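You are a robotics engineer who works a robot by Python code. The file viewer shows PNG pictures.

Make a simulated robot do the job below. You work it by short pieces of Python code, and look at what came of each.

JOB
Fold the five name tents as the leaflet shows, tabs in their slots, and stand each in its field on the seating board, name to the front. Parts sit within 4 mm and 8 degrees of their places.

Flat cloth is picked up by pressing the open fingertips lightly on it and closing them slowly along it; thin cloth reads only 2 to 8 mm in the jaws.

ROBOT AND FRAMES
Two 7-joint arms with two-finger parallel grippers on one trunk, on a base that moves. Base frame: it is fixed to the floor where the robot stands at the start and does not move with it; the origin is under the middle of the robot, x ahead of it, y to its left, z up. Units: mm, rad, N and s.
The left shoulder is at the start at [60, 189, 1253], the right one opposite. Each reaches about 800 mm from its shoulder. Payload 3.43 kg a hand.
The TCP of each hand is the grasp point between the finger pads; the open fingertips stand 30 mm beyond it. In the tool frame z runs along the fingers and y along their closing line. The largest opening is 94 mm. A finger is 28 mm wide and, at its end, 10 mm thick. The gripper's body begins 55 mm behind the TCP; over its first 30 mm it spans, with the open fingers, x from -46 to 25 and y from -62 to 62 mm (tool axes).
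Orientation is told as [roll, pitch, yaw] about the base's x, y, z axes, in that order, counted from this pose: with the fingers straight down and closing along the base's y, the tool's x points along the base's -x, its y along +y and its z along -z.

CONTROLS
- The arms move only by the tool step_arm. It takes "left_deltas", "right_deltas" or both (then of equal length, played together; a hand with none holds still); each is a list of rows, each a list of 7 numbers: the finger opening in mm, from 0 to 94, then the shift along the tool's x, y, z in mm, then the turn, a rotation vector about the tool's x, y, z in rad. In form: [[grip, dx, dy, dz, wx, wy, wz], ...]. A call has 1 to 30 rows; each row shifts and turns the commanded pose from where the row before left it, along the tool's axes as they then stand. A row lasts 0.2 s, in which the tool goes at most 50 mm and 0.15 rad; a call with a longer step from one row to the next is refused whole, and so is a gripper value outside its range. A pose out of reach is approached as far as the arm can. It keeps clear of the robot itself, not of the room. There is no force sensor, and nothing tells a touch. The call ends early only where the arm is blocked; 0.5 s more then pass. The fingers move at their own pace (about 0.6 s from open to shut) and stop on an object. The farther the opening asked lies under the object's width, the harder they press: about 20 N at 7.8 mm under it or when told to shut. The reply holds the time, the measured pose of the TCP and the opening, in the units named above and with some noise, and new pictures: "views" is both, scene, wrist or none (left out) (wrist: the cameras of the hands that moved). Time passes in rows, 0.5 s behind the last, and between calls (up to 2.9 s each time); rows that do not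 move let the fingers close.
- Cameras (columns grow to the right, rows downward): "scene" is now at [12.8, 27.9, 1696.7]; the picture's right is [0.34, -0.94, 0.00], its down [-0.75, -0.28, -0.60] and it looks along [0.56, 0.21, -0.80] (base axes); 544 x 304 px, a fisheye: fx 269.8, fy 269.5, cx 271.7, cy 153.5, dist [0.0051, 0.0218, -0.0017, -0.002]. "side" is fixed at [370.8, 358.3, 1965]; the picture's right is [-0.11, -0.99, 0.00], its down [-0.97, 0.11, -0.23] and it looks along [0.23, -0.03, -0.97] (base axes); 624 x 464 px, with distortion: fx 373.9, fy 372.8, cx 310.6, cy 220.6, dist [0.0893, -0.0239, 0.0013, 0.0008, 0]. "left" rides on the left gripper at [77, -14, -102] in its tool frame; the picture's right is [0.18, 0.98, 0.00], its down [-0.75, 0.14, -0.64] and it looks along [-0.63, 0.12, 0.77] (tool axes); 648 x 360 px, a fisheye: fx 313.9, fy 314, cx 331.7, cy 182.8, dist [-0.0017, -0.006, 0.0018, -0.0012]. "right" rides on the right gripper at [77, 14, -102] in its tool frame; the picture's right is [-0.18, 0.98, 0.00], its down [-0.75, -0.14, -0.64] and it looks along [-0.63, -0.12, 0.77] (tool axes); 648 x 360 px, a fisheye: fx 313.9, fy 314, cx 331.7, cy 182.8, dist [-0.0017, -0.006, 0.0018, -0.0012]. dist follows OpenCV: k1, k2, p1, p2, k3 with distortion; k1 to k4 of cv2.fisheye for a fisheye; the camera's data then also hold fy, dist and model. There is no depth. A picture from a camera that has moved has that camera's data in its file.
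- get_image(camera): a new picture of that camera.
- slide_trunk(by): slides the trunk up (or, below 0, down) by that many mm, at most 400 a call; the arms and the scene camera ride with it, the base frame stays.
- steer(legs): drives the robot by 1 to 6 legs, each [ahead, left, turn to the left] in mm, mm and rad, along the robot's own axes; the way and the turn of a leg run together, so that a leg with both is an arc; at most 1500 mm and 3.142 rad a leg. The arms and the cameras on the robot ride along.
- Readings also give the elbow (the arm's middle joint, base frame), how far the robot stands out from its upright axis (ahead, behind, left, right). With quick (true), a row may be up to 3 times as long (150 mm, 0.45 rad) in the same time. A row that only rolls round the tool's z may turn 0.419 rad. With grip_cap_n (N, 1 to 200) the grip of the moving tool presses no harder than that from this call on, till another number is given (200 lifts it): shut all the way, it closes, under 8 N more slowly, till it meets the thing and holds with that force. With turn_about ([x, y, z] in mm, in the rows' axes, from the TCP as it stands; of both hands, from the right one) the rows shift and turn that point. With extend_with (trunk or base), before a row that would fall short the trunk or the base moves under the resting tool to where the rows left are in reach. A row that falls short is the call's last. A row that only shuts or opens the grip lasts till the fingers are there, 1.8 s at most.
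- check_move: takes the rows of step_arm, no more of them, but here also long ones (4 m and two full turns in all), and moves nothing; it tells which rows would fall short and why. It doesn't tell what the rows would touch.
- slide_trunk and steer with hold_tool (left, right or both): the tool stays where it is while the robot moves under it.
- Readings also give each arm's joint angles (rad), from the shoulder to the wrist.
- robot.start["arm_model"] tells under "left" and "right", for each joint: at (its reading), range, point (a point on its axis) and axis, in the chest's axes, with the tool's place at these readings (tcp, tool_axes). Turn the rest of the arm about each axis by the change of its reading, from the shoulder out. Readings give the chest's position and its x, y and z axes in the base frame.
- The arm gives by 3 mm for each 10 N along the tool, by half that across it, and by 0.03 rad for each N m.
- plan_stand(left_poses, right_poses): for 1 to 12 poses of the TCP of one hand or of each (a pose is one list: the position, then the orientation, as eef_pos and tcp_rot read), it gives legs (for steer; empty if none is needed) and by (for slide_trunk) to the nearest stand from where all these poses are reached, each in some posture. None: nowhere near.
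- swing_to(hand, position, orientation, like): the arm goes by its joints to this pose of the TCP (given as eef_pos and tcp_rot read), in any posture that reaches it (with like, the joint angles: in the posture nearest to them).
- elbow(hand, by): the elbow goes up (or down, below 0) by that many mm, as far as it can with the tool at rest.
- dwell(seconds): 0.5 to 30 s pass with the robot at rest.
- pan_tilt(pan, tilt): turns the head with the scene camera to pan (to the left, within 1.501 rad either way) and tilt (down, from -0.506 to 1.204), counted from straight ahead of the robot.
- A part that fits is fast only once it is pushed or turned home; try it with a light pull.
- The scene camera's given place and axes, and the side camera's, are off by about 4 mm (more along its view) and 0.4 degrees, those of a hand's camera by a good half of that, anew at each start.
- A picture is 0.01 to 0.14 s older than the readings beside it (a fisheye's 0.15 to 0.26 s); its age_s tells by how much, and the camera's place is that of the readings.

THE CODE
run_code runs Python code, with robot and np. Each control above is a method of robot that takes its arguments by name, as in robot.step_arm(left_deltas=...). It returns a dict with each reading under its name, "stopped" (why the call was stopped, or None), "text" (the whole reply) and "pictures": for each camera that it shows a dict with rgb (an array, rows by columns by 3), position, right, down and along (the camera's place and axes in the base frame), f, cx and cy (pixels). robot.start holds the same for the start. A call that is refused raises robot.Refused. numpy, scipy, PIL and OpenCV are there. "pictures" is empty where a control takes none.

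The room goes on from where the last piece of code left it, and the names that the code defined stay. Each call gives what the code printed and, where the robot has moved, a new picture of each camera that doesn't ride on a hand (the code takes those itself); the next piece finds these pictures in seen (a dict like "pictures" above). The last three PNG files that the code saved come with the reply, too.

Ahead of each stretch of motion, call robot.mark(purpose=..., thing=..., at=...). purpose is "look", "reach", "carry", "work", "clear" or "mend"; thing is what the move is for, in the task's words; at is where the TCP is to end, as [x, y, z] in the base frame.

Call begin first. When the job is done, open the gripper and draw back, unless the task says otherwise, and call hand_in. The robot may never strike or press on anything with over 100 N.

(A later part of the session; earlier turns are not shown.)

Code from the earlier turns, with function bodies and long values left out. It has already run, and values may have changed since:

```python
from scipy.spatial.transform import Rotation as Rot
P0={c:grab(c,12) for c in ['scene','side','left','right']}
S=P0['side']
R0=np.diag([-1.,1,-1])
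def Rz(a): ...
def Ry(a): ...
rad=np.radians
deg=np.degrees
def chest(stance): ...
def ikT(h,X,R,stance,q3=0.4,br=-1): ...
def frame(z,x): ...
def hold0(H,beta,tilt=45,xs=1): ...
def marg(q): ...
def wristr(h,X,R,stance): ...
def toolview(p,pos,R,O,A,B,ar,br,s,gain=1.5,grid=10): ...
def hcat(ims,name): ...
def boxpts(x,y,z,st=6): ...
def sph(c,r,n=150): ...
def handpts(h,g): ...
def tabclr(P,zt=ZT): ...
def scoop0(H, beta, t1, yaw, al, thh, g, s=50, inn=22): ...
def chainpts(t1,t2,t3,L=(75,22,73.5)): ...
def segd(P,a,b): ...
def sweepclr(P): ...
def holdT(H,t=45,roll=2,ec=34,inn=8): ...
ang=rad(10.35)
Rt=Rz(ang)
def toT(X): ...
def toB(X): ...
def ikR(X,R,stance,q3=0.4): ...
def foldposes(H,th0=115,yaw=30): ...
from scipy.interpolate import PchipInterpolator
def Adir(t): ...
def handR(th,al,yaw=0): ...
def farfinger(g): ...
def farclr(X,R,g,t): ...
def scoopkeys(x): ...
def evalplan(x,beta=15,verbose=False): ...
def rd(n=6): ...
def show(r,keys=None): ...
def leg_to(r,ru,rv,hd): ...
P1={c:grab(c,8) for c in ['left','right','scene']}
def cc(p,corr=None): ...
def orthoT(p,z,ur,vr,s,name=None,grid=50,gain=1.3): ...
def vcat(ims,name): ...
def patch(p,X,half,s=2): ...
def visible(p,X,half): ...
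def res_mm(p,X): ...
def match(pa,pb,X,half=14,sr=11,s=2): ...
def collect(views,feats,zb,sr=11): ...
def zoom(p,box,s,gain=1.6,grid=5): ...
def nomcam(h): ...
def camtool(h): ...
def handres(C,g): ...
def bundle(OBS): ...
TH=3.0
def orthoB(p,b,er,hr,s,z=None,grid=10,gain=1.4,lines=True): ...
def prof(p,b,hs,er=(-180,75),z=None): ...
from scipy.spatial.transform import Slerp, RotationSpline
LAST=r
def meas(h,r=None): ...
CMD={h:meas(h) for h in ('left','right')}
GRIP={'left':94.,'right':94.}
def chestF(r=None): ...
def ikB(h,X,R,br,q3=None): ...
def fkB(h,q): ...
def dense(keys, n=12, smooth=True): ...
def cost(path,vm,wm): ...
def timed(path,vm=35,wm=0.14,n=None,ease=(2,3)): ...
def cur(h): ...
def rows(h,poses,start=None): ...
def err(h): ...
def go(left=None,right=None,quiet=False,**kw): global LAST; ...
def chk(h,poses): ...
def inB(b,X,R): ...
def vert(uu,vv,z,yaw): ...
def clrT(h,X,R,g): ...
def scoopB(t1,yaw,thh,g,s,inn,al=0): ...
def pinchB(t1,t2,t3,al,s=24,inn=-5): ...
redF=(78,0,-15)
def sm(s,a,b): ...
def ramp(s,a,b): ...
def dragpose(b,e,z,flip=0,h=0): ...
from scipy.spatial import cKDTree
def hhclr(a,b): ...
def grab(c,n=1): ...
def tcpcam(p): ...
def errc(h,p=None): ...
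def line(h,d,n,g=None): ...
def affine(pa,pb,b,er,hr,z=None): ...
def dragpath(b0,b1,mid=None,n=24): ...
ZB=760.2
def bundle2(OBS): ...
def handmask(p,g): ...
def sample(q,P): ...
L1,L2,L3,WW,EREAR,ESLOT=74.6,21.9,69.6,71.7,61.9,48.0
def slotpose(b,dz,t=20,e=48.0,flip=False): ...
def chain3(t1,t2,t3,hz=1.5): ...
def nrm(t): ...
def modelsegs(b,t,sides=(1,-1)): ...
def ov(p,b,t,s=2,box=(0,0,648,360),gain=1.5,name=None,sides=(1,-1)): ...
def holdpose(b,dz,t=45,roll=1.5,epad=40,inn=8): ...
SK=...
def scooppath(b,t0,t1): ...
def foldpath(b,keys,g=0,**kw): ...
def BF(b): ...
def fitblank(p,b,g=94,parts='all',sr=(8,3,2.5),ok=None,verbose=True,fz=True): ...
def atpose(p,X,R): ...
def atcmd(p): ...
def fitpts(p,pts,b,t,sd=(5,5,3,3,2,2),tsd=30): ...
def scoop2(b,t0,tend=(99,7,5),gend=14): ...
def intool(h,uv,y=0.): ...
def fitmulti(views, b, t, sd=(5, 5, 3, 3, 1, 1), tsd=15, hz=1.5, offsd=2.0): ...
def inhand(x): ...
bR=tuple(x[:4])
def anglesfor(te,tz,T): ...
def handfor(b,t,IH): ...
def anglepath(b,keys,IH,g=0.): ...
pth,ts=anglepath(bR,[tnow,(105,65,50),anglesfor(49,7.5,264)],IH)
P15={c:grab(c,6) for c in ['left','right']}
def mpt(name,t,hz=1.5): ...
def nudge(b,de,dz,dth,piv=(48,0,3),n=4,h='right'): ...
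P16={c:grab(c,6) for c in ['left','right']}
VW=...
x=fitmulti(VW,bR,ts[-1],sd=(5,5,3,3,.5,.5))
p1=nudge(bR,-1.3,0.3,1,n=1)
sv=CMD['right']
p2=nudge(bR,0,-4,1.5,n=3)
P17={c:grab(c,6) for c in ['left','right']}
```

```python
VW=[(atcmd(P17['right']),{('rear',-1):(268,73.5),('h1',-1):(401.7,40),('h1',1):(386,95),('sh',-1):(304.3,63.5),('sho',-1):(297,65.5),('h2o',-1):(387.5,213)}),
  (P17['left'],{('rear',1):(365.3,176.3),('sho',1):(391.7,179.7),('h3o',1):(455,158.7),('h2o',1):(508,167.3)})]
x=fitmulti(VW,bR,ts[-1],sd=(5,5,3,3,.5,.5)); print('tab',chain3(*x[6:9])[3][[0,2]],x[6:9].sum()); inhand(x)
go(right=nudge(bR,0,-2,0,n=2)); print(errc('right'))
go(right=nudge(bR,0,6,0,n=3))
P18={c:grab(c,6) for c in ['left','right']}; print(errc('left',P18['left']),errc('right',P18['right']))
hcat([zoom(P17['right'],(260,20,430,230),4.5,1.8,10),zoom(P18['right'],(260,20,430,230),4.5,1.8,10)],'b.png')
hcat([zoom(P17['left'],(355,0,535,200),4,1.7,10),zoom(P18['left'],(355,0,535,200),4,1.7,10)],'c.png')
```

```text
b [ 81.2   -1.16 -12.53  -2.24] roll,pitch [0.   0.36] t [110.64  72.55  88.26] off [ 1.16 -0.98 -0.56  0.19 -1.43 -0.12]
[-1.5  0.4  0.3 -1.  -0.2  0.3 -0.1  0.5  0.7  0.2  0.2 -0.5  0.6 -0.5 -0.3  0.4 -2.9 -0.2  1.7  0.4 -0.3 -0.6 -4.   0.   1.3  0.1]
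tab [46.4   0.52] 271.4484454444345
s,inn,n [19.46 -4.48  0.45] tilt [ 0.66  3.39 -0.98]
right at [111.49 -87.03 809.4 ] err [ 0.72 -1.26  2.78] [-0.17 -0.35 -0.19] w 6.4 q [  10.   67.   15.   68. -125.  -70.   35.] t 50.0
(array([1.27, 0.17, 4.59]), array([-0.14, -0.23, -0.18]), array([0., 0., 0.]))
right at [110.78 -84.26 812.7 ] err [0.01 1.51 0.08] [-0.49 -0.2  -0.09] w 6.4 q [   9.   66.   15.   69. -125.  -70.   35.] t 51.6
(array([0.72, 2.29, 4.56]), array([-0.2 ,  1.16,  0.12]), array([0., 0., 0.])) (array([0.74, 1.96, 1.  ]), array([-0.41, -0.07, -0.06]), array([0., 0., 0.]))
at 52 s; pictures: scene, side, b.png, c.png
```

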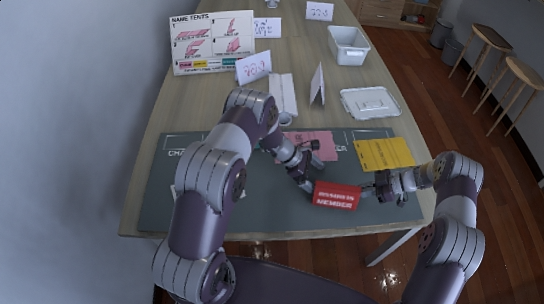

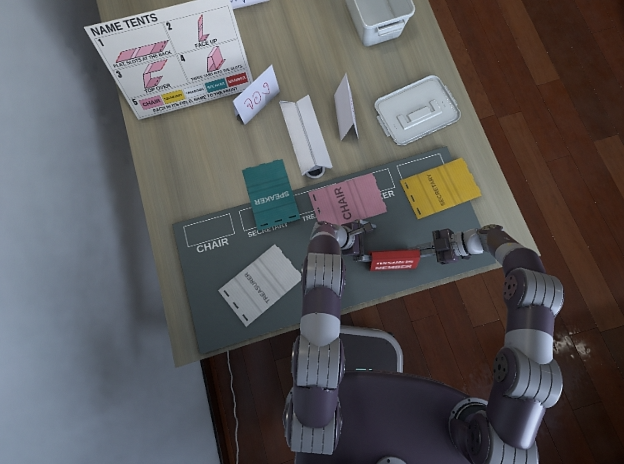

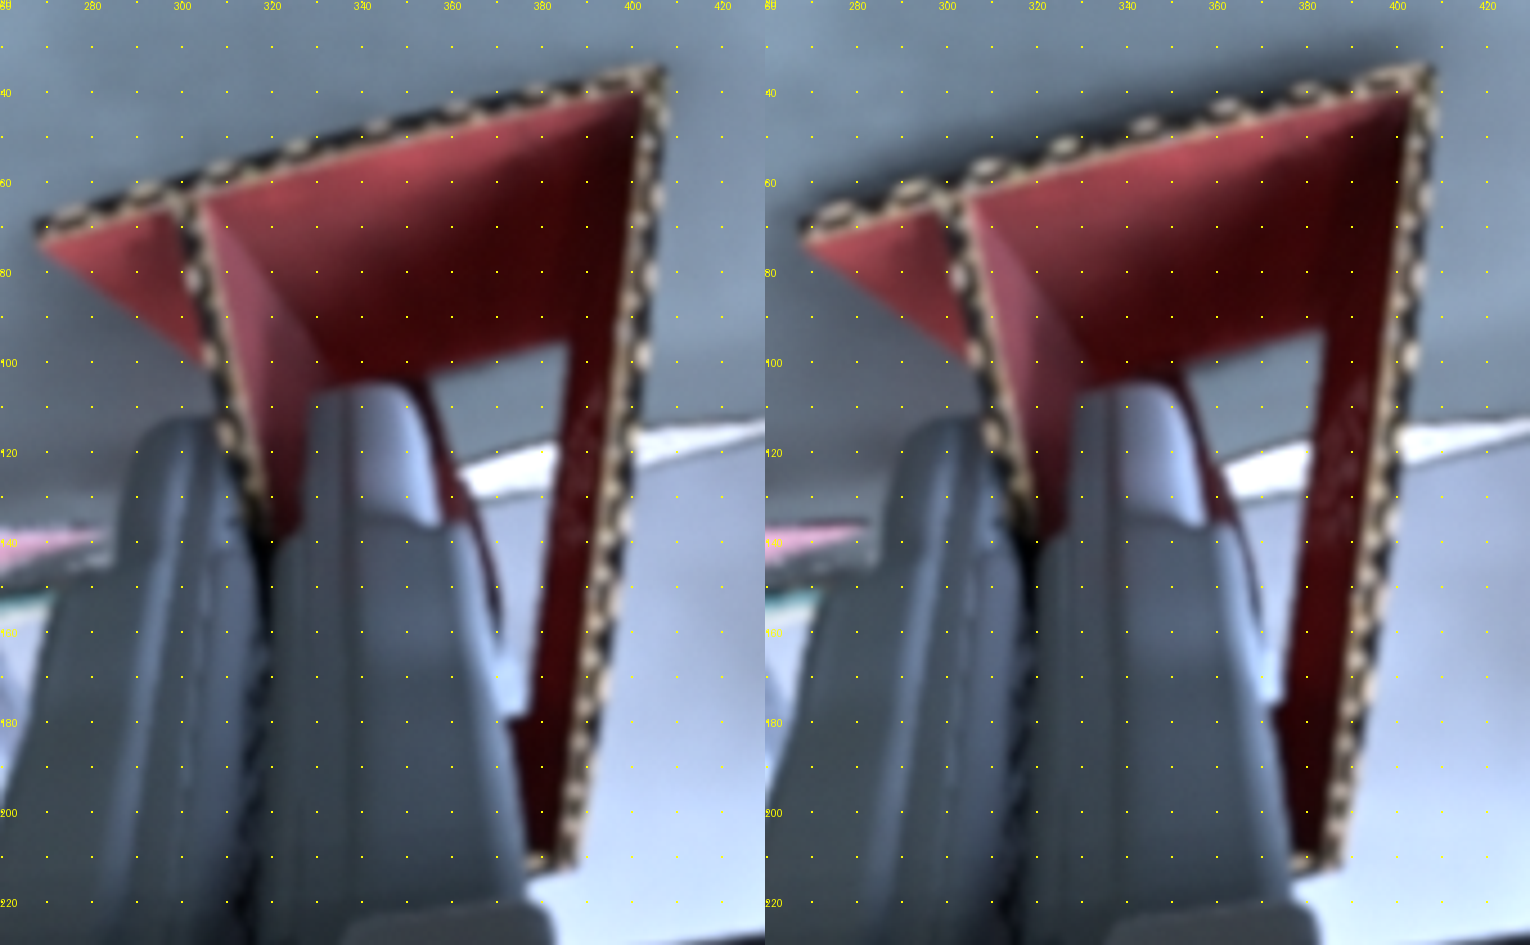

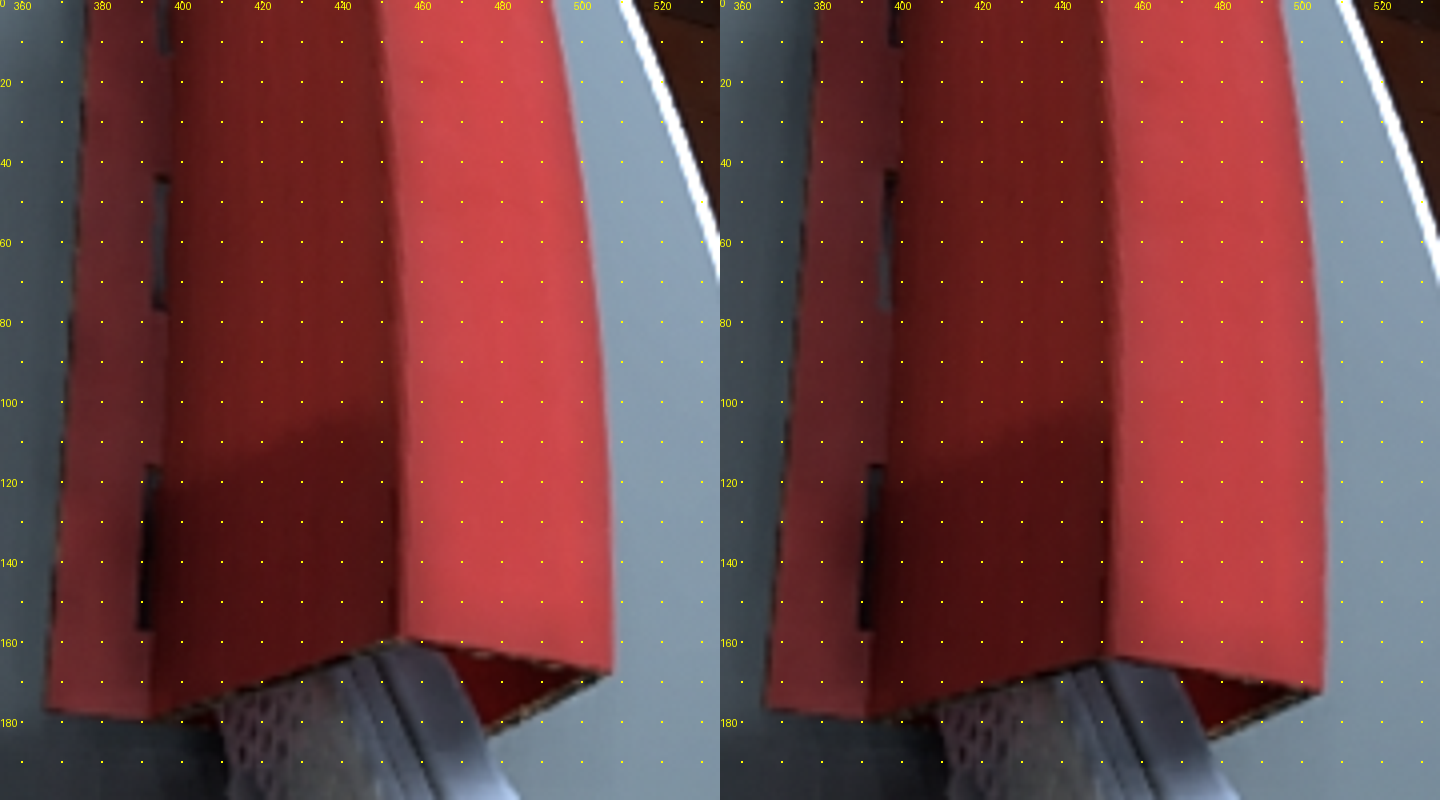

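```python
O,Rb=BF(bR); dn=nudge(bR,0,-3.5,0,n=2); X,R,_=dn[-1]
Xo=X+Rb@[0,-36,10]
robot.mark(purpose='clear',thing='MEMBER name tent',at=Xo.round().tolist())
p=dn+[(X,R,13.)]+timed(dense([(X,R,13.),(Xo,R,13.)]),vm=16,ease=(1,0))
go(right=p)
P19={c:grab(c,6) for c in ['left','right']}
hcat([zoom(P19['right'],(260,20,430,230),4.5,1.8,10),zoom(P19['left'],(355,0,535,200),4,1.7,10)],'b.png')
```

```text
right at [ 102.5  -120.66  820.7 ] err [0.18 0.1  1.58] [-0.3  -0.2  -0.11] w 13.7 q [  14.   68.   13.   66. -129.  -73.   36.] t 54.1
at 54 s; pictures: scene, side, b.png
```

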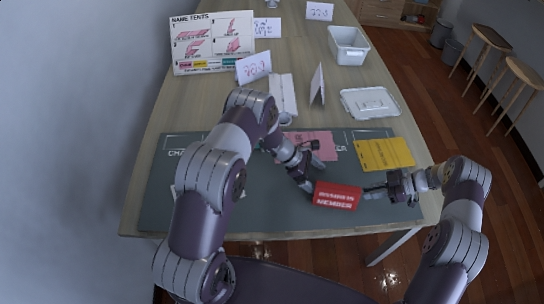

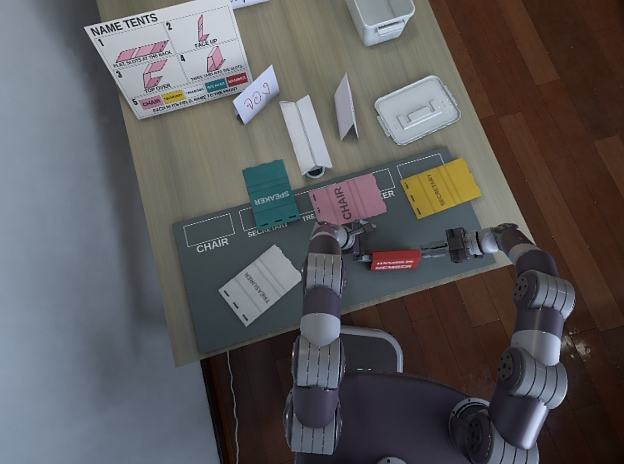

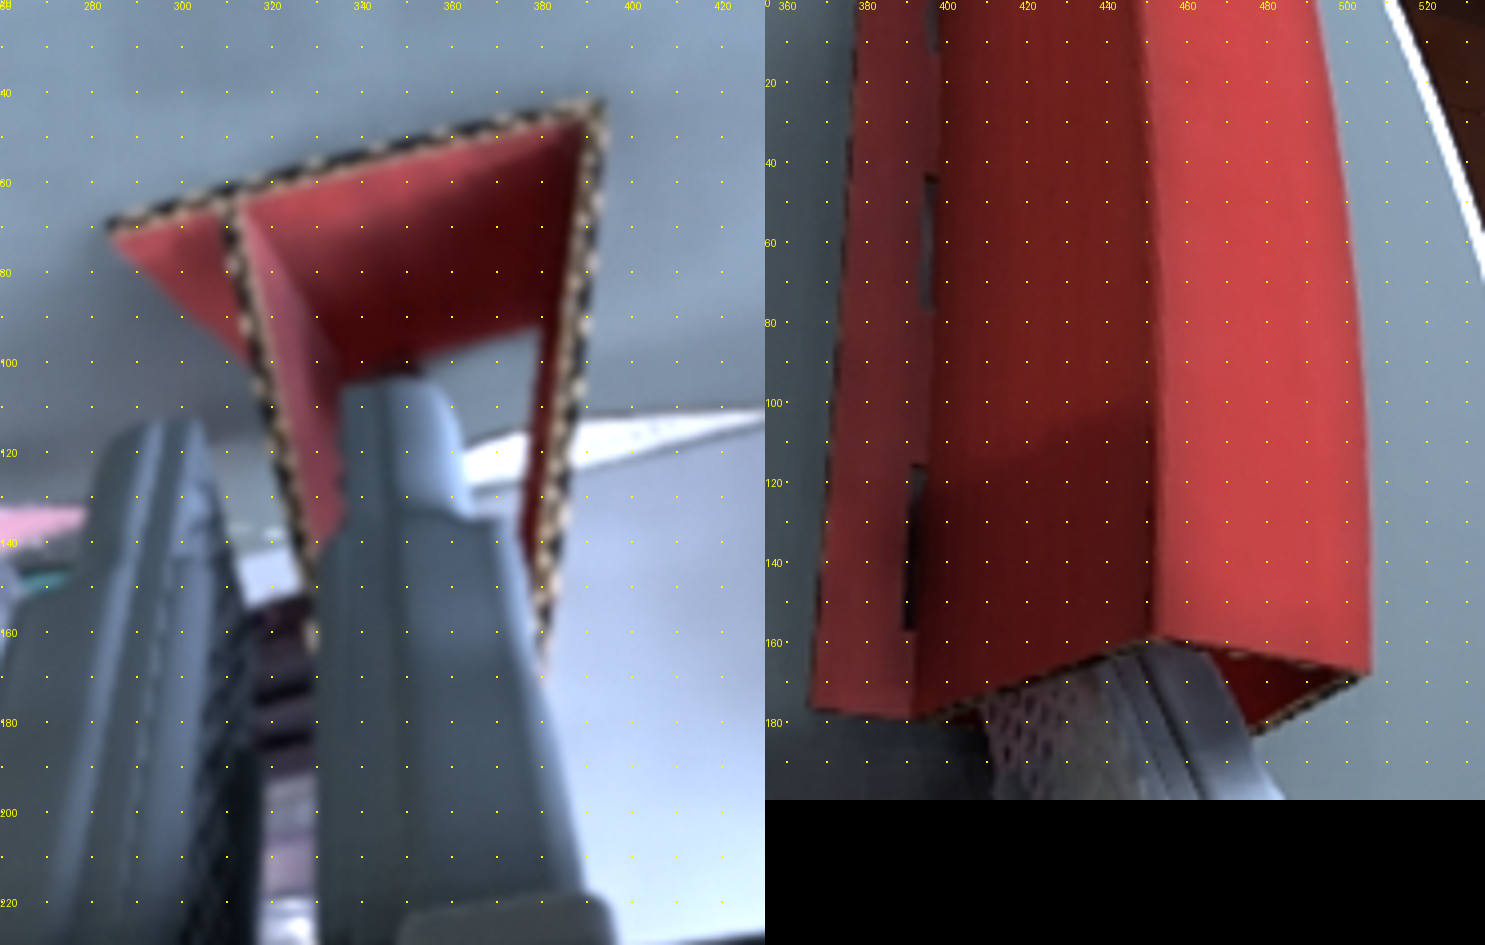

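```python
def tentpts(b):
    O,Rb=BF(b); return boxpts((-1.5,50),(-WW,WW),(0,73),5)@Rb.T+O
def clrO(h,k,P): return cKDTree(P).query(np.vstack(handpts(h,k[2]))@k[1].T+k[0])[0].min()
def parkpath(bF,zp=905):
    X0,R0_,g0=cur('right'); Xs,Rs_=inB(bF,*scoopB(0,*SK(0))); Xp=np.array([Xs[0],Xs[1],zp]); O,Rb=BF(bF); out=[]
    Rstart=Rb@handR(275,35); dR=Rot.from_matrix(R0_@Rstart.T).as_rotvec()
    f=PchipInterpolator([0,.2,.55,1],[X0,X0+Rb@[-5,-14,38],(X0+Xp)/2+Rb@[10,-35,30],Xp])
    for s in np.linspace(0,1,50):
        R=Rot.from_rotvec(dR*(1-s)).as_matrix()@Rb@handR(275+(133-275)*ramp(s,.05,1),35-48*ramp(s,.05,1),37*ramp(s,.3,1)); out.append((f(s),R,g0+(83-g0)*ramp(s,.25,.9)))
    return out
redT=(82.5,-1,-12.7)
pR=timed(parkpath(redF),wm=0.145); TP=tentpts(redT)
print(len(pR),[round(min(clrT('right',*k),clrO('right',k,TP))) for k in pR]); chk('right',pR)
print([deg(ikB('right',k[0],k[1],-1,0.6))[4:].round().tolist() for k in pR[::3]])
yel=fitblank(S,(292,-192,93),sr=(10,4,3),fz=False); fitblank(P1['left'],yel,fz=False); fitblank(P0['left'],yel,fz=False)
X0,R0_=CMD['left']; O,Rb=BF(redT); Ry_=slotpose(yel,5)[1]
sl=Slerp([0,1],Rot.from_matrix([R0_,Ry_]))
pL=timed(dense([cur('left'),(X0+Rb@[0,2,9],R0_,94),(X0+Rb@[0,38,22],R0_,94),(X0+Rb@[5,45,60],sl(.25).as_matrix(),90),(X0+Rb@[25,25,95],sl(.7).as_matrix(),80)]))
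print(len(pL),[round(clrO('left',k,TP)) for k in pL]); chk('left',pL)
c,C=chestF(); print(toT(c),deg(np.arctan2(C[1,0],C[0,0])-ang))
```

```text
21 [12, 17, 25, 30, 34, 37, 40, 42, 46, 51, 56, 61, 65, 69, 74, 79, 86, 94, 102, 107, 110]
right every row is in reach
[[-130.0, -77.0, 40.0], [-119.0, -76.0, 12.0], [-111.0, -81.0, -21.0], [-108.0, -88.0, -53.0], [-110.0, -91.0, -83.0], [-112.0, -87.0, -114.0], [-110.0, -77.0, -145.0]]
side [ 288.73 -189.81   94.44    0.  ] {('edge', 0, -1): (31, 0.25), ('edge', 0, 1): (31, -0.0), ('edge', 1, 0): (17, 0.23), ('line', -74.6): (17, -0.02), ('line', -96.5): (17, 0.48), ('line', 0): (17, -0.27), ('send', 0, -1): (6, -0.5), ('send', 0, 1): (6, 0.0), ('slot', 1, 0): (9, -0.27)}
left [ 288.7  -189.43   94.37   -0.  ] {('edge', 0, -1): (31, -0.04), ('edge', 0, 1): (31, 0.02), ('edge', 1, 0): (17, 0.5), ('line', -74.6): (17, -0.01), ('line', -96.5): (17, 0.23), ('line', 0): (17, -0.27), ('send', 0, -1): (6, 0.19), ('send', 0, 1): (4, 1.56), ('slot', 1, 0): (9, -1.0)}
left [ 288.18 -188.32   94.41    0.  ] {('edge', 0, -1): (19, 0.27), ('edge', 0, 1): (31, 0.23), ('edge', 1, 0): (11, 0.3), ('line', -74.6): (17, 0.05), ('line', -96.5): (17, 0.3), ('line', 0): (16, -0.32), ('send', 0, -1): (2, 0.27), ('send', 0, 1): (4, -0.02), ('slot', 1, 0): (6, -0.95)}
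10 [1, 1, 13, 16, 17, 18, 20, 23, 26, 27]
left every row is in reach
[-303.06  192.39 1097.4 ] -22.27908530982559
at 54 s; pictures: scene, side
```

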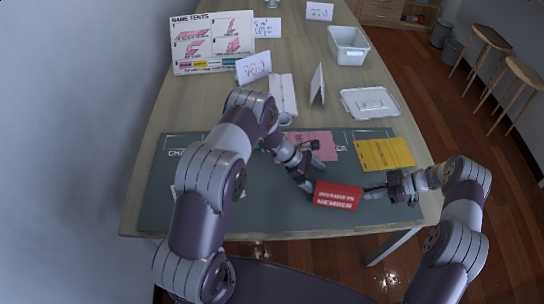

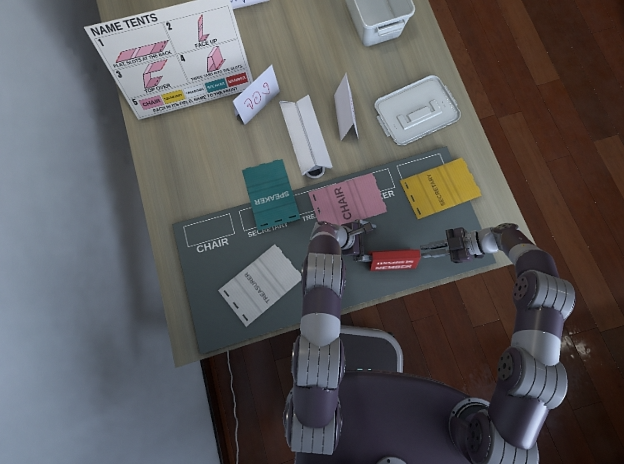

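```python
def ikS(h,X,R,stance,br=1,q3=0.35): return ikT(h,toT(X),Rt.T@R,stance,q3,br)
def toppose(b,dz=0,etop=36.5,deep=20):
    return inB(b,np.array([etop,0,73-deep+30+dz]),R0)
FU,FV=343.5,[527,343.5,160,-23.5,-207]
yelF=(78,-220,-15)
stn=(-258,-295,-22,1097)
f=PchipInterpolator([0,.5,1],[yel[:3],(205,-200,38),yelF])
for s in np.linspace(0,1,9): print(f(s).round(),deg(ikS('left',*slotpose(f(s),0),stn)).round())
print(deg(ikS('left',*toppose(redT),stn)).round(),deg(ikS('left',*toppose((FU,FV[4],0)),stn)).round(),deg(ikS('left',*pL[-1][:2],stn)).round())
orthoT(S,ZB,(300,440),(-330,660),1.55,'a.png',10)
```

```text
[ 289. -190.   94.] [ 13.  50.  20.  85. -35.  35. 134.]
[ 272. -192.   80.] [ 13.  48.  20.  91. -46.  28. 132.]
[ 252. -194.   66.] [ 12.  46.  20.  97. -61.  22. 134.]
[ 229. -197.   52.] [ 11.  45.  20. 104. -84.  18. 145.]
[ 205. -200.   38.] [  10.   43.   20.  110. -113.   17.  163.]
[ 178. -204.   24.] [   9.   42.   20.  117. -141.   19.  178.]
[ 147. -209.   11.] [   7.   42.   20.  124. -159.   25. -175.]
[ 114. -214.   -2.] [   5.   42.   20.  130. -170.   32. -174.]
[  78. -220.  -15.] [   2.   43.   20.  137. -177.   40. -177.]
[ 50.  29.  20. 124.  -0.   6. -41.] [15. 54. 20. 57. -0. 49.  7.] [53. 33. 20. 93. -3. 34. 60.]
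at 54 s; pictures: a.png
```

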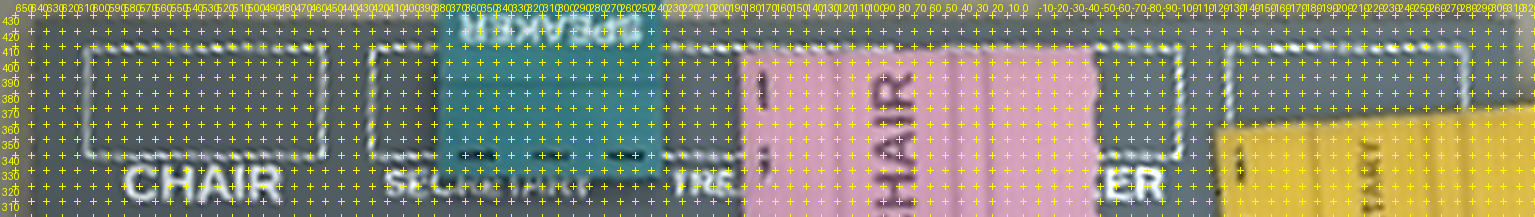

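```python
pL=[(X0+[0,0,8],R0_,94.)]+timed(dense([(X0+[0,0,8],R0_,94),(X0+Rb@[0,38,22],R0_,94),(X0+Rb@[5,45,60],sl(.25).as_matrix(),90),(X0+Rb@[25,25,95],sl(.7).as_matrix(),80)]),vm=25)
robot.mark(purpose='clear',thing='MEMBER name tent',at=pL[-1][0].round().tolist())
go(left=pL,right=pR)
def nowstance():
    c,C=chestF(); return (*toT(c)[:2],deg(np.arctan2(C[1,0],C[0,0])-ang),c[2])
def rel(poses,stn):
    # poses as they would be seen from the stance stn, moved to the present stance
    s0=nowstance(); Q=Rt@Rz(rad(s0[2]-stn[2]))@Rt.T; a=toB([stn[0],stn[1],stn[3]]); b=toB([s0[0],s0[1],s0[3]])
    return [(b+Q@(X-a),Q@R,g) for X,R,g in poses]
def chkS(h,poses,stn):
    p=rel(poses,stn); lead=timed(dense([cur(h),p[0]]),vm=90,wm=.3,ease=(0,0)); n=30-len(lead)
    if len(p)>n: p=[p[int(round(i))] for i in np.linspace(0,len(p)-1,n)]
    r=robot.check_move(**{h+'_deltas':rows(h,lead+p)}); return len(lead),r['text'][:300]
def dragposes(keys,t=20,dz=-3,n=20):
    keys=np.array(keys,float); d=np.r_[0,np.cumsum(np.hypot(np.linalg.norm(np.diff(keys[:,:2],axis=0),axis=1),2*np.diff(keys[:,2])))]; f=PchipInterpolator(d,keys)
    return [slotpose(f(s),dz,t)+(76.,) for s in np.linspace(0,d[-1],n)]
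dp=dragposes([yel[:3],(205,-200,38),yelF])
for stn in [(-258,-295,-22,1097),(-258,-200,-22,1097),(-275,-120,-22,1097),(-303,-200,-22,1097),(-303,-290,-22,1097),(-330,-280,-22,1097)]:
    print(stn,chkS('left',dp,stn),[deg(ikS('left',*dp[i][:2],stn,q3=q3))[4:].round().tolist() for i,q3 in ((0,.3),(13,.7),(19,.7))])
```

```text
left at [213.55  69.38 884.3 ] err [-0.54  0.51  0.49] [ 0.3  -0.06  0.08] w 79.8 q [-13.  49.   7.  80.   1.  46. 123.] t 58.8
right at [-92.71 -55.74 904.9 ] err [-0.23 -1.   -0.1 ] [-0.1   0.08  0.04] w 82.5 q [  43.   28.   58.  105. -110.  -76. -147.] t 58.8
(-258, -295, -22, 1097) (4, 'every row is in reach') [[-36.0, 34.0, 135.0], [-150.0, 19.0, 179.0], [-177.0, 35.0, -178.0]]
(-258, -200, -22, 1097) (3, 'every row is in reach') [[-28.0, 41.0, 138.0], [-114.0, 15.0, 159.0], [-158.0, 24.0, -176.0]]
(-275, -120, -22, 1097) (2, 'every row is in reach') [[-21.0, 53.0, 138.0], [-67.0, 18.0, 118.0], [-123.0, 13.0, 157.0]]
(-303, -200, -22, 1097) (3, 'every row is in reach') [[-24.0, 49.0, 131.0], [-90.0, 13.0, 130.0], [-157.0, 17.0, 177.0]]
(-303, -290, -22, 1097) (4, 'every row is in reach') [[-30.0, 42.0, 127.0], [-133.0, 12.0, 160.0], [-178.0, 25.0, -179.0]]
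(-330, -280, -22, 1097) (4, 'every row is in reach') [[-26.0, 48.0, 123.0], [-109.0, 10.0, 136.0], [-177.0, 19.0, 180.0]]
at 59 s; pictures: scene, side
```

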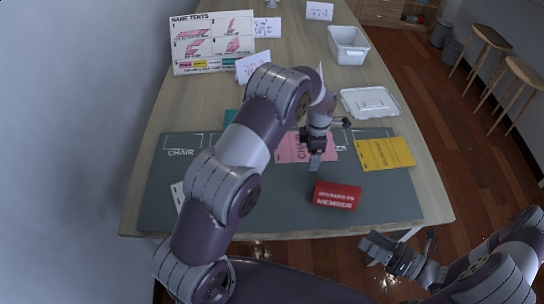

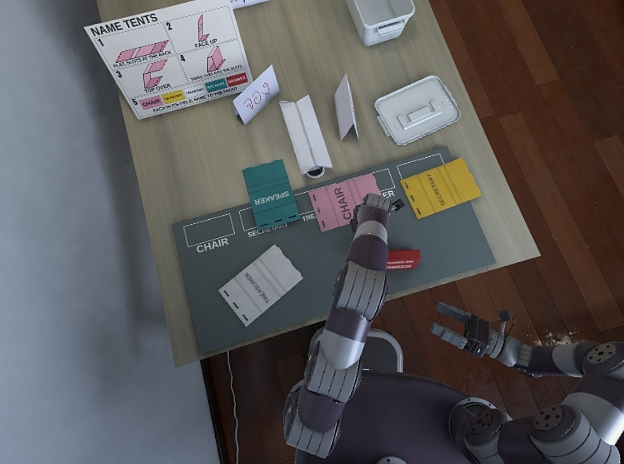

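```python
def drive(ru,rv,hd,hold=None):
    global LAST
    c0,C0=chestF(); t=np.arctan2(C0[1,0],C0[0,0]); tg=toB([ru,rv,0]); dt=rad(hd)+ang-t
    d=Rz(-t-dt/2)@(tg-[c0[0],c0[1],0]); d/=np.sinc(dt/2/np.pi)
    pre={h:tcpcam(grab(h)) for h in CMD}; pm={h:meas(h) for h in CMD}
    LAST=robot.steer(legs=[[float(d[0]),float(d[1]),float(dt)]],**({'hold_tool':hold} if hold else {}))
    print('stopped',LAST['stopped'],'stance',np.round(nowstance(),1),'t',LAST['time'])
    resync()
def resync():
    for h in CMD:
        X,R=tcpcam(grab(h)); X2,R2=meas(h); Rm=Slerp([0,1],Rot.from_matrix([R,R2]))(.5).as_matrix(); CMD[h]=((X+X2)/2,Rm)
        print(h,toT(CMD[h][0]),deg(LAST[h+'_joint angles']).round())
def slotpose(b,dz,t=20,e=48.0,cam=-1):
    # t>0: the tool points to the slots' end; cam=-1: camera on the tabs' side
    R=frame([np.sin(rad(t)),0,-np.cos(rad(t))],[cam,0,0]); xc=14 if R[2,0]<0 else -14
    return inB(b,np.array([e,0,TH+dz])-R@np.array([xc,0,30]),R)
robot.mark(purpose='reach',thing='SECRETARY name tent blank',at=slotpose(yel,5,-25)[0].round().tolist())
drive(-258,-295,-22.3,hold='left')
X1,R1=slotpose(yel,7,-25); X0,R0_,g0=cur('left')
sl=Slerp([0,1],Rot.from_matrix([R0_,R1]))
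pL=timed(dense([cur('left'),(toB([255,-20,872]),sl(.5).as_matrix(),78),(X1+[0,0,18],R1,76),(X1,R1,76)]))
print([round(clrO('left',k,TP)) for k in pL],[round(clrT('left',*k)) for k in pL]); chk('left',pL)
```

```text
stopped None stance [-255.8 -293.2  -22.4 1094. ] t 68.8
left [215.59  70.91 883.95] [53. 35. 16. 97. -3. 34. 60.]
right [ -44.98 -540.38  904.59] [  43.   28.   58.  105. -110.  -76. -146.]
[32, 39, 57, 75, 90, 103, 115, 121, 118, 117] [89, 87, 82, 75, 69, 60, 48, 33, 16, 7]
left every row is in reach
at 69 s; pictures: scene, side
```

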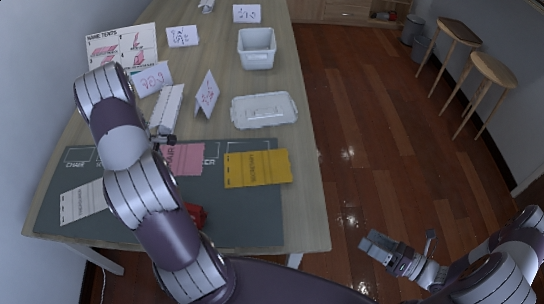

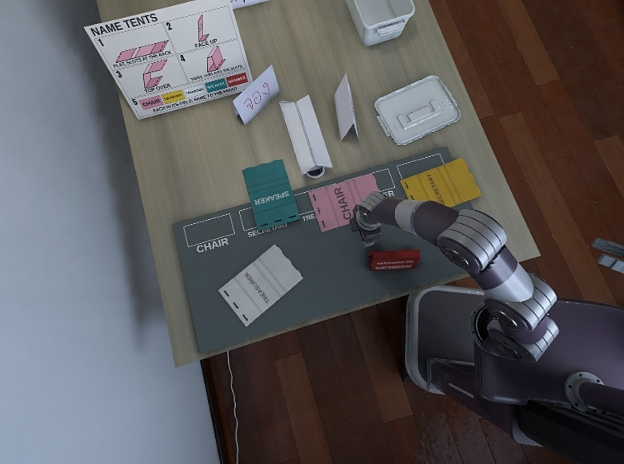

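```python
go(left=pL)
Q1=grab('left',8); print(errc('left',Q1)); b=fitblank(atcmd(Q1),yel,g=76)
orthoB(atcmd(Q1),b,(-60,90),(-80,80),6).save('a.png'); ov(atcmd(Q1),b,(0,0,0),name='b.png')
```

```text
left at [ 283.26 -142.8   803.6 ] err [-1.75 -0.84  0.29] [ 0.02 -0.05 -0.03] w 76.2 q [34. 47. 22. 87. 46. 36. 42.] t 72.0
(array([-1.64,  0.24, -0.34]), array([-0.11,  0.11, -0.06]), array([0., 0., 0.]))
left [ 291.37 -192.27   94.45   -1.07] {('edge', 0, -1): (7, -0.01), ('edge', 0, 1): (11, 0.03), ('edge', 1, 0): (9, 0.02), ('line', 0): (17, 0.0), ('send', 0, -1): (2, 0.23), ('send', 0, 1): (2, 0.02), ('slot', 1, 0): (3, -0.49)}
at 72 s; pictures: scene, side, a.png, b.png
```

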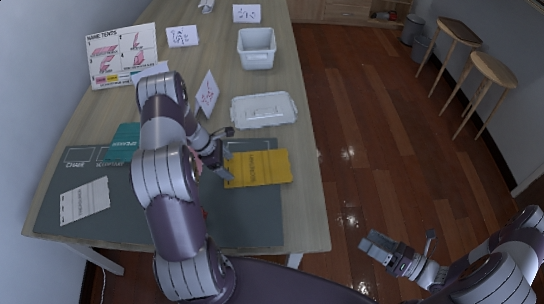

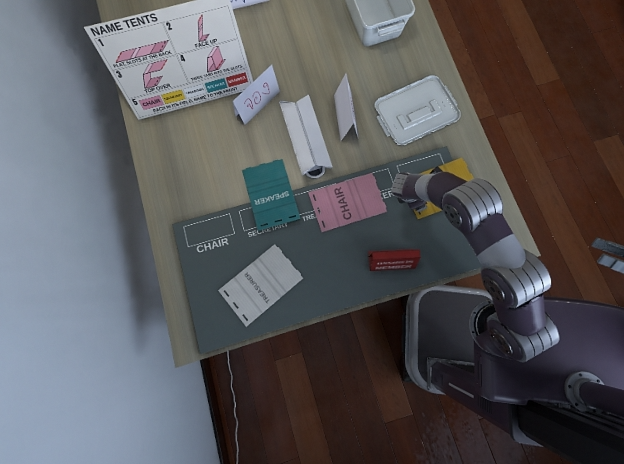

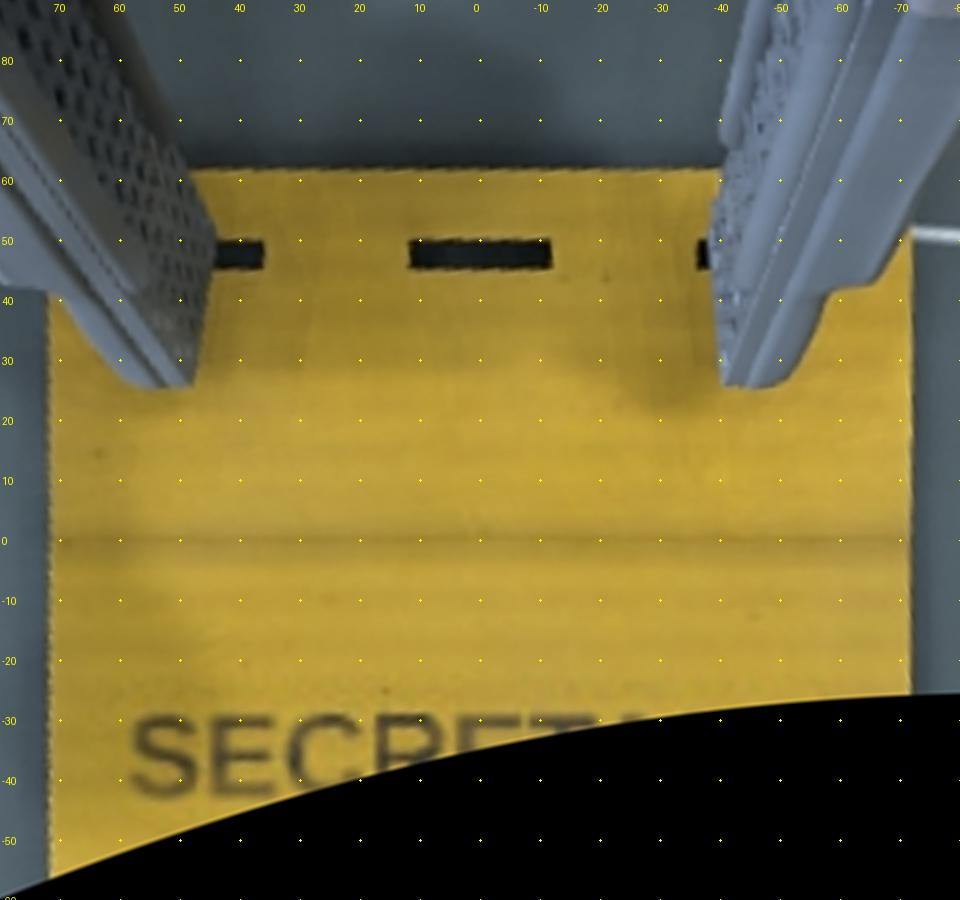

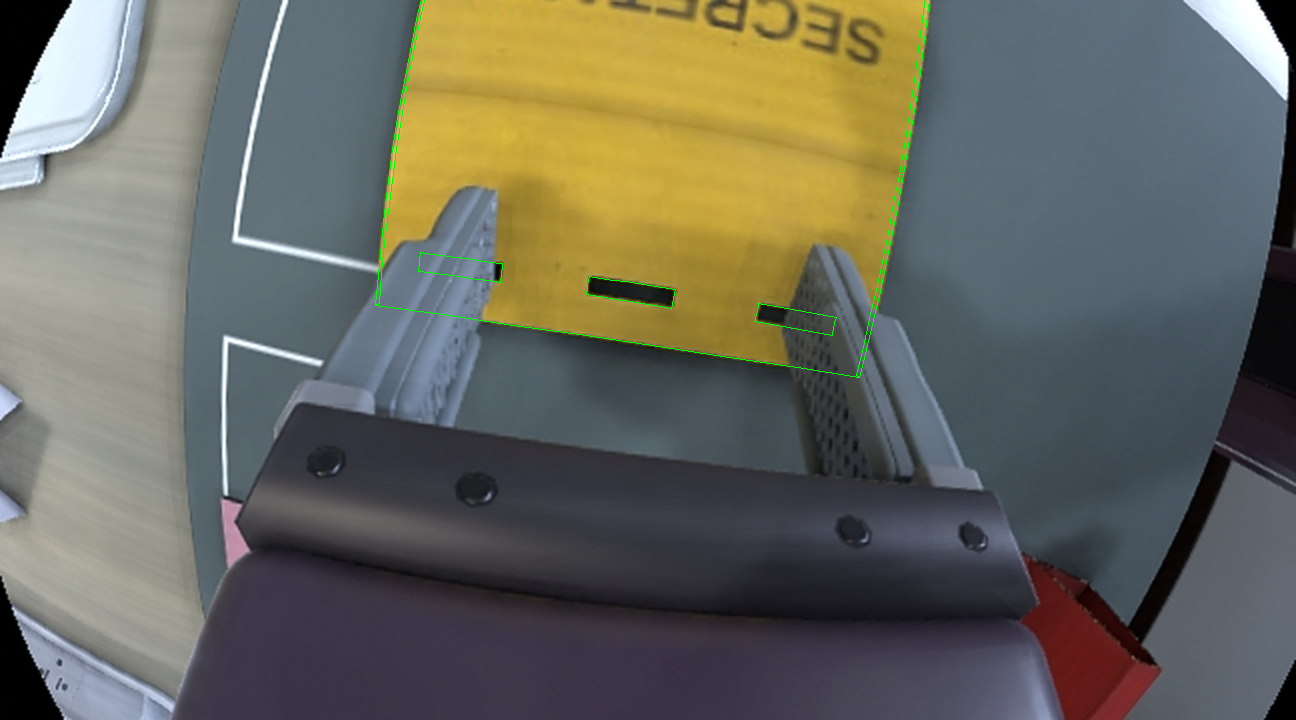

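```python
def dragposes(keys,t=-25,dz=-3.7,n=40,e=49.,cam=-1,z0=0):
    keys=np.array(keys,float); d=np.r_[0,np.cumsum(np.hypot(np.linalg.norm(np.diff(keys[:,:2],axis=0),axis=1),2*np.diff(keys[:,2])))]; f=PchipInterpolator(d,keys)
    return [slotpose(tuple(f(s))+(z0,),dz,t,e,cam)+(76.,) for s in np.linspace(0,d[-1],n)],[f(s) for s in np.linspace(0,d[-1],n)]
def seat(dp):
    X,R,g=dp[0]; return [(X+[0,0,6.5],R,g),(X+[0,0,2.5],R,g),(X,R,g)]
dp,bs=dragposes([b[:3],(205,-202,38),(80,-222,-15)],z0=-0.8)
robot.mark(purpose='carry',thing='SECRETARY name tent blank',at=dp[-1][0].round().tolist())
go(left=seat(dp)+timed(dp,vm=14,wm=0.11))
Q2=grab('left',8); print(errc('left',Q2)); b=fitblank(Q2,yelF,g=76)
orthoB(Q2,b,(-60,90),(-80,80),6).save('a.png'); ov(Q2,b,(0,0,0),name='b.png')
```

```text
left at [ 127.86 -236.2   796.6 ] err [ 0.53 -1.52  4.79] [ 0.09 -0.28 -0.29] w 76.1 q [ 3. 41. 28. 98.  3. 38.  1.] t 77.3
(array([ 1.88, -0.92,  3.92]), array([ 0.07, -0.25, -0.15]), array([0., 0., 0.]))
left [  71.72 -224.93  -20.21  -34.24] {('edge', 0, -1): (1, 0.0), ('line', 0): (11, -0.1), ('slot', 1, 0): (2, -0.14)}
at 77 s; pictures: scene, side, a.png, b.png
```

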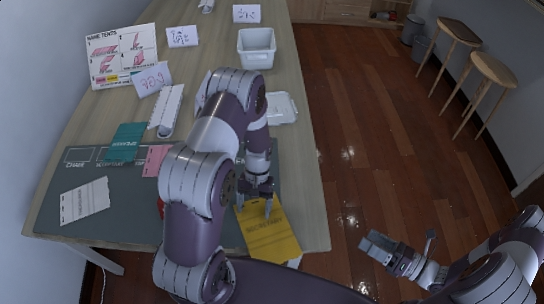

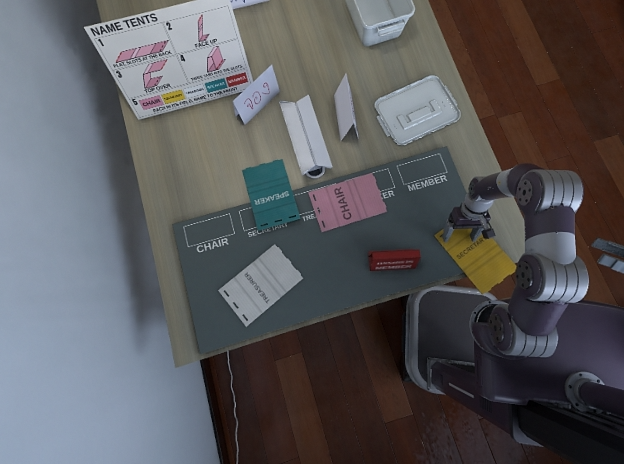

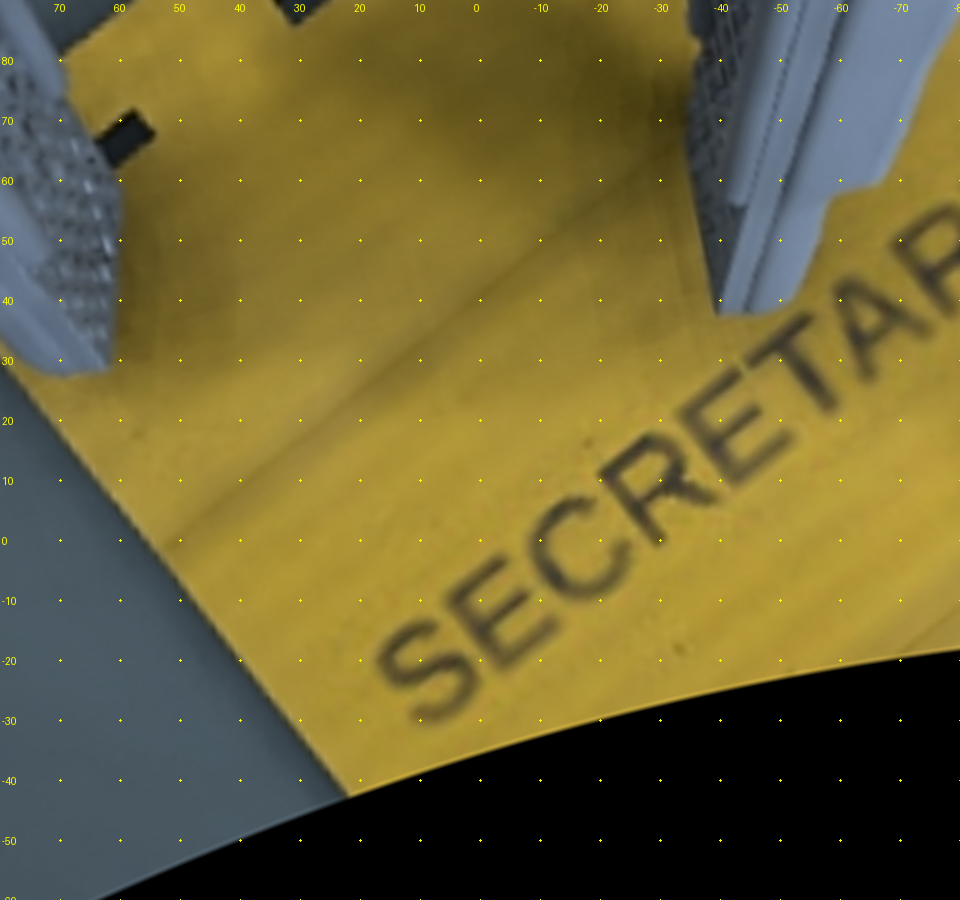

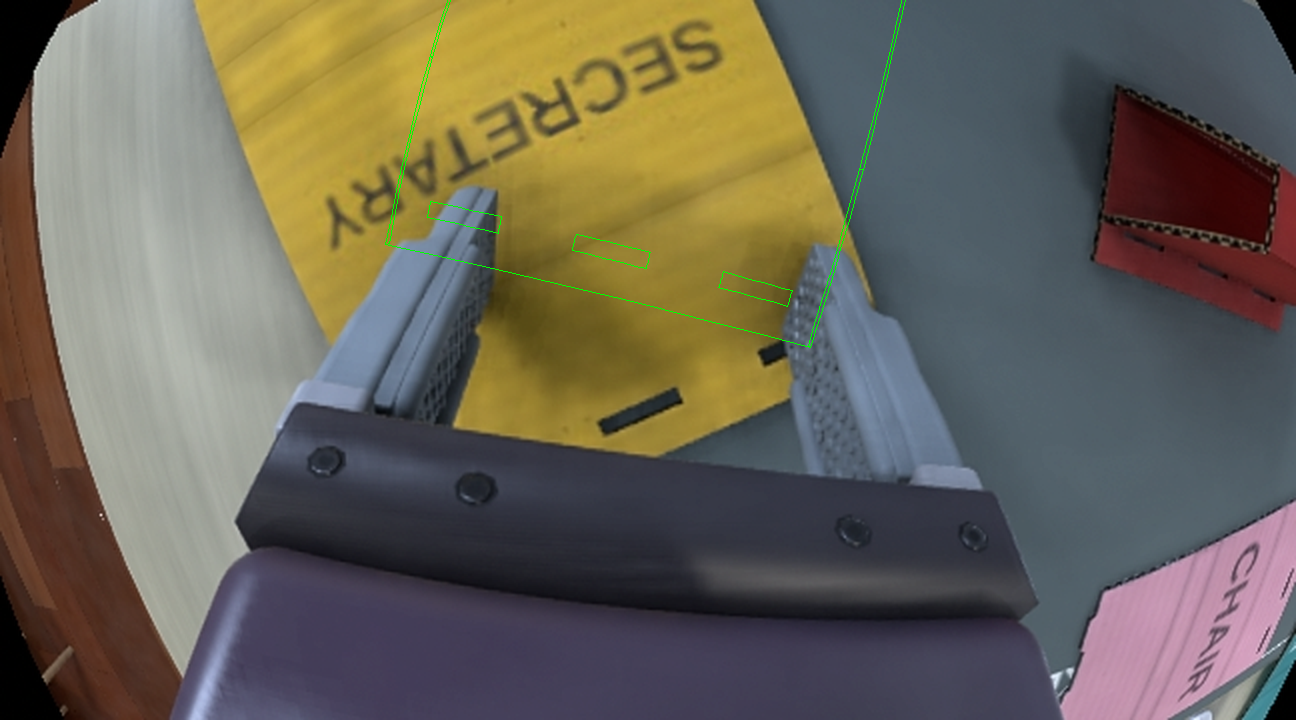

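```python
sd=grab('side',8); orthoT(sd,ZB+TH,(-150,250),(-460,100),2.4,'a.png',50)
b=fitblank(Q2,(100,-248,18),g=76,sr=(14,8,3,2.5),fz=False); b=fitblank(Q2,b,g=76); fitblank(sd,b,fz=False)
ov(Q2,b,(0,0,0),name='b.png')
O,Rb=BF(b); print('com',toT(O+Rb@[-52,0,0]))
X,R=tcpcam(Q2); print([Rb.T@(X+R@np.array([-14,s*43,30])-O) for s in (1,-1)])
```

```text
left [ 112.46 -252.97   18.14   -0.01] {('edge', 0, -1): (14, -0.19), ('edge', 0, 1): (9, -0.34), ('edge', 1, 0): (2, -0.34), ('line', -74.6): (7, 0.23), ('line', -96.5): (3, 0.47), ('line', 0): (10, -0.19), ('send', 0, -1): (2, 0.15), ('slot', 1, 0): (2, -0.48)}
left [ 112.49 -253.17   18.15   -0.6 ] {('edge', 0, -1): (14, -0.06), ('edge', 0, 1): (9, 0.03), ('edge', 1, 0): (2, -0.04), ('line', -74.6): (7, 0.05), ('line', -96.5): (3, 0.08), ('line', 0): (10, -0.01), ('send', 0, -1): (2, 0.17), ('slot', 1, 0): (2, -0.27)}
side [ 111.31 -251.97   18.61   -0.6 ] {('edge', 0, -1): (18, 0.24), ('edge', 0, 1): (31, 0.04), ('edge', 1, 0): (5, 0.75), ('line', -74.6): (17, -0.28), ('line', -96.5): (17, 0.23), ('line', 0): (15, -0.01), ('send', 0, -1): (2, 1.28), ('send', 0, 1): (4, -0.4), ('slot', 1, 0): (4, 0.62)}
com [  63.07 -269.36  759.6 ]
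[array([45.12, 47.42,  3.11]), array([ -2.09, -24.47,   2.92])]
at 77 s; pictures: a.png, b.png
```

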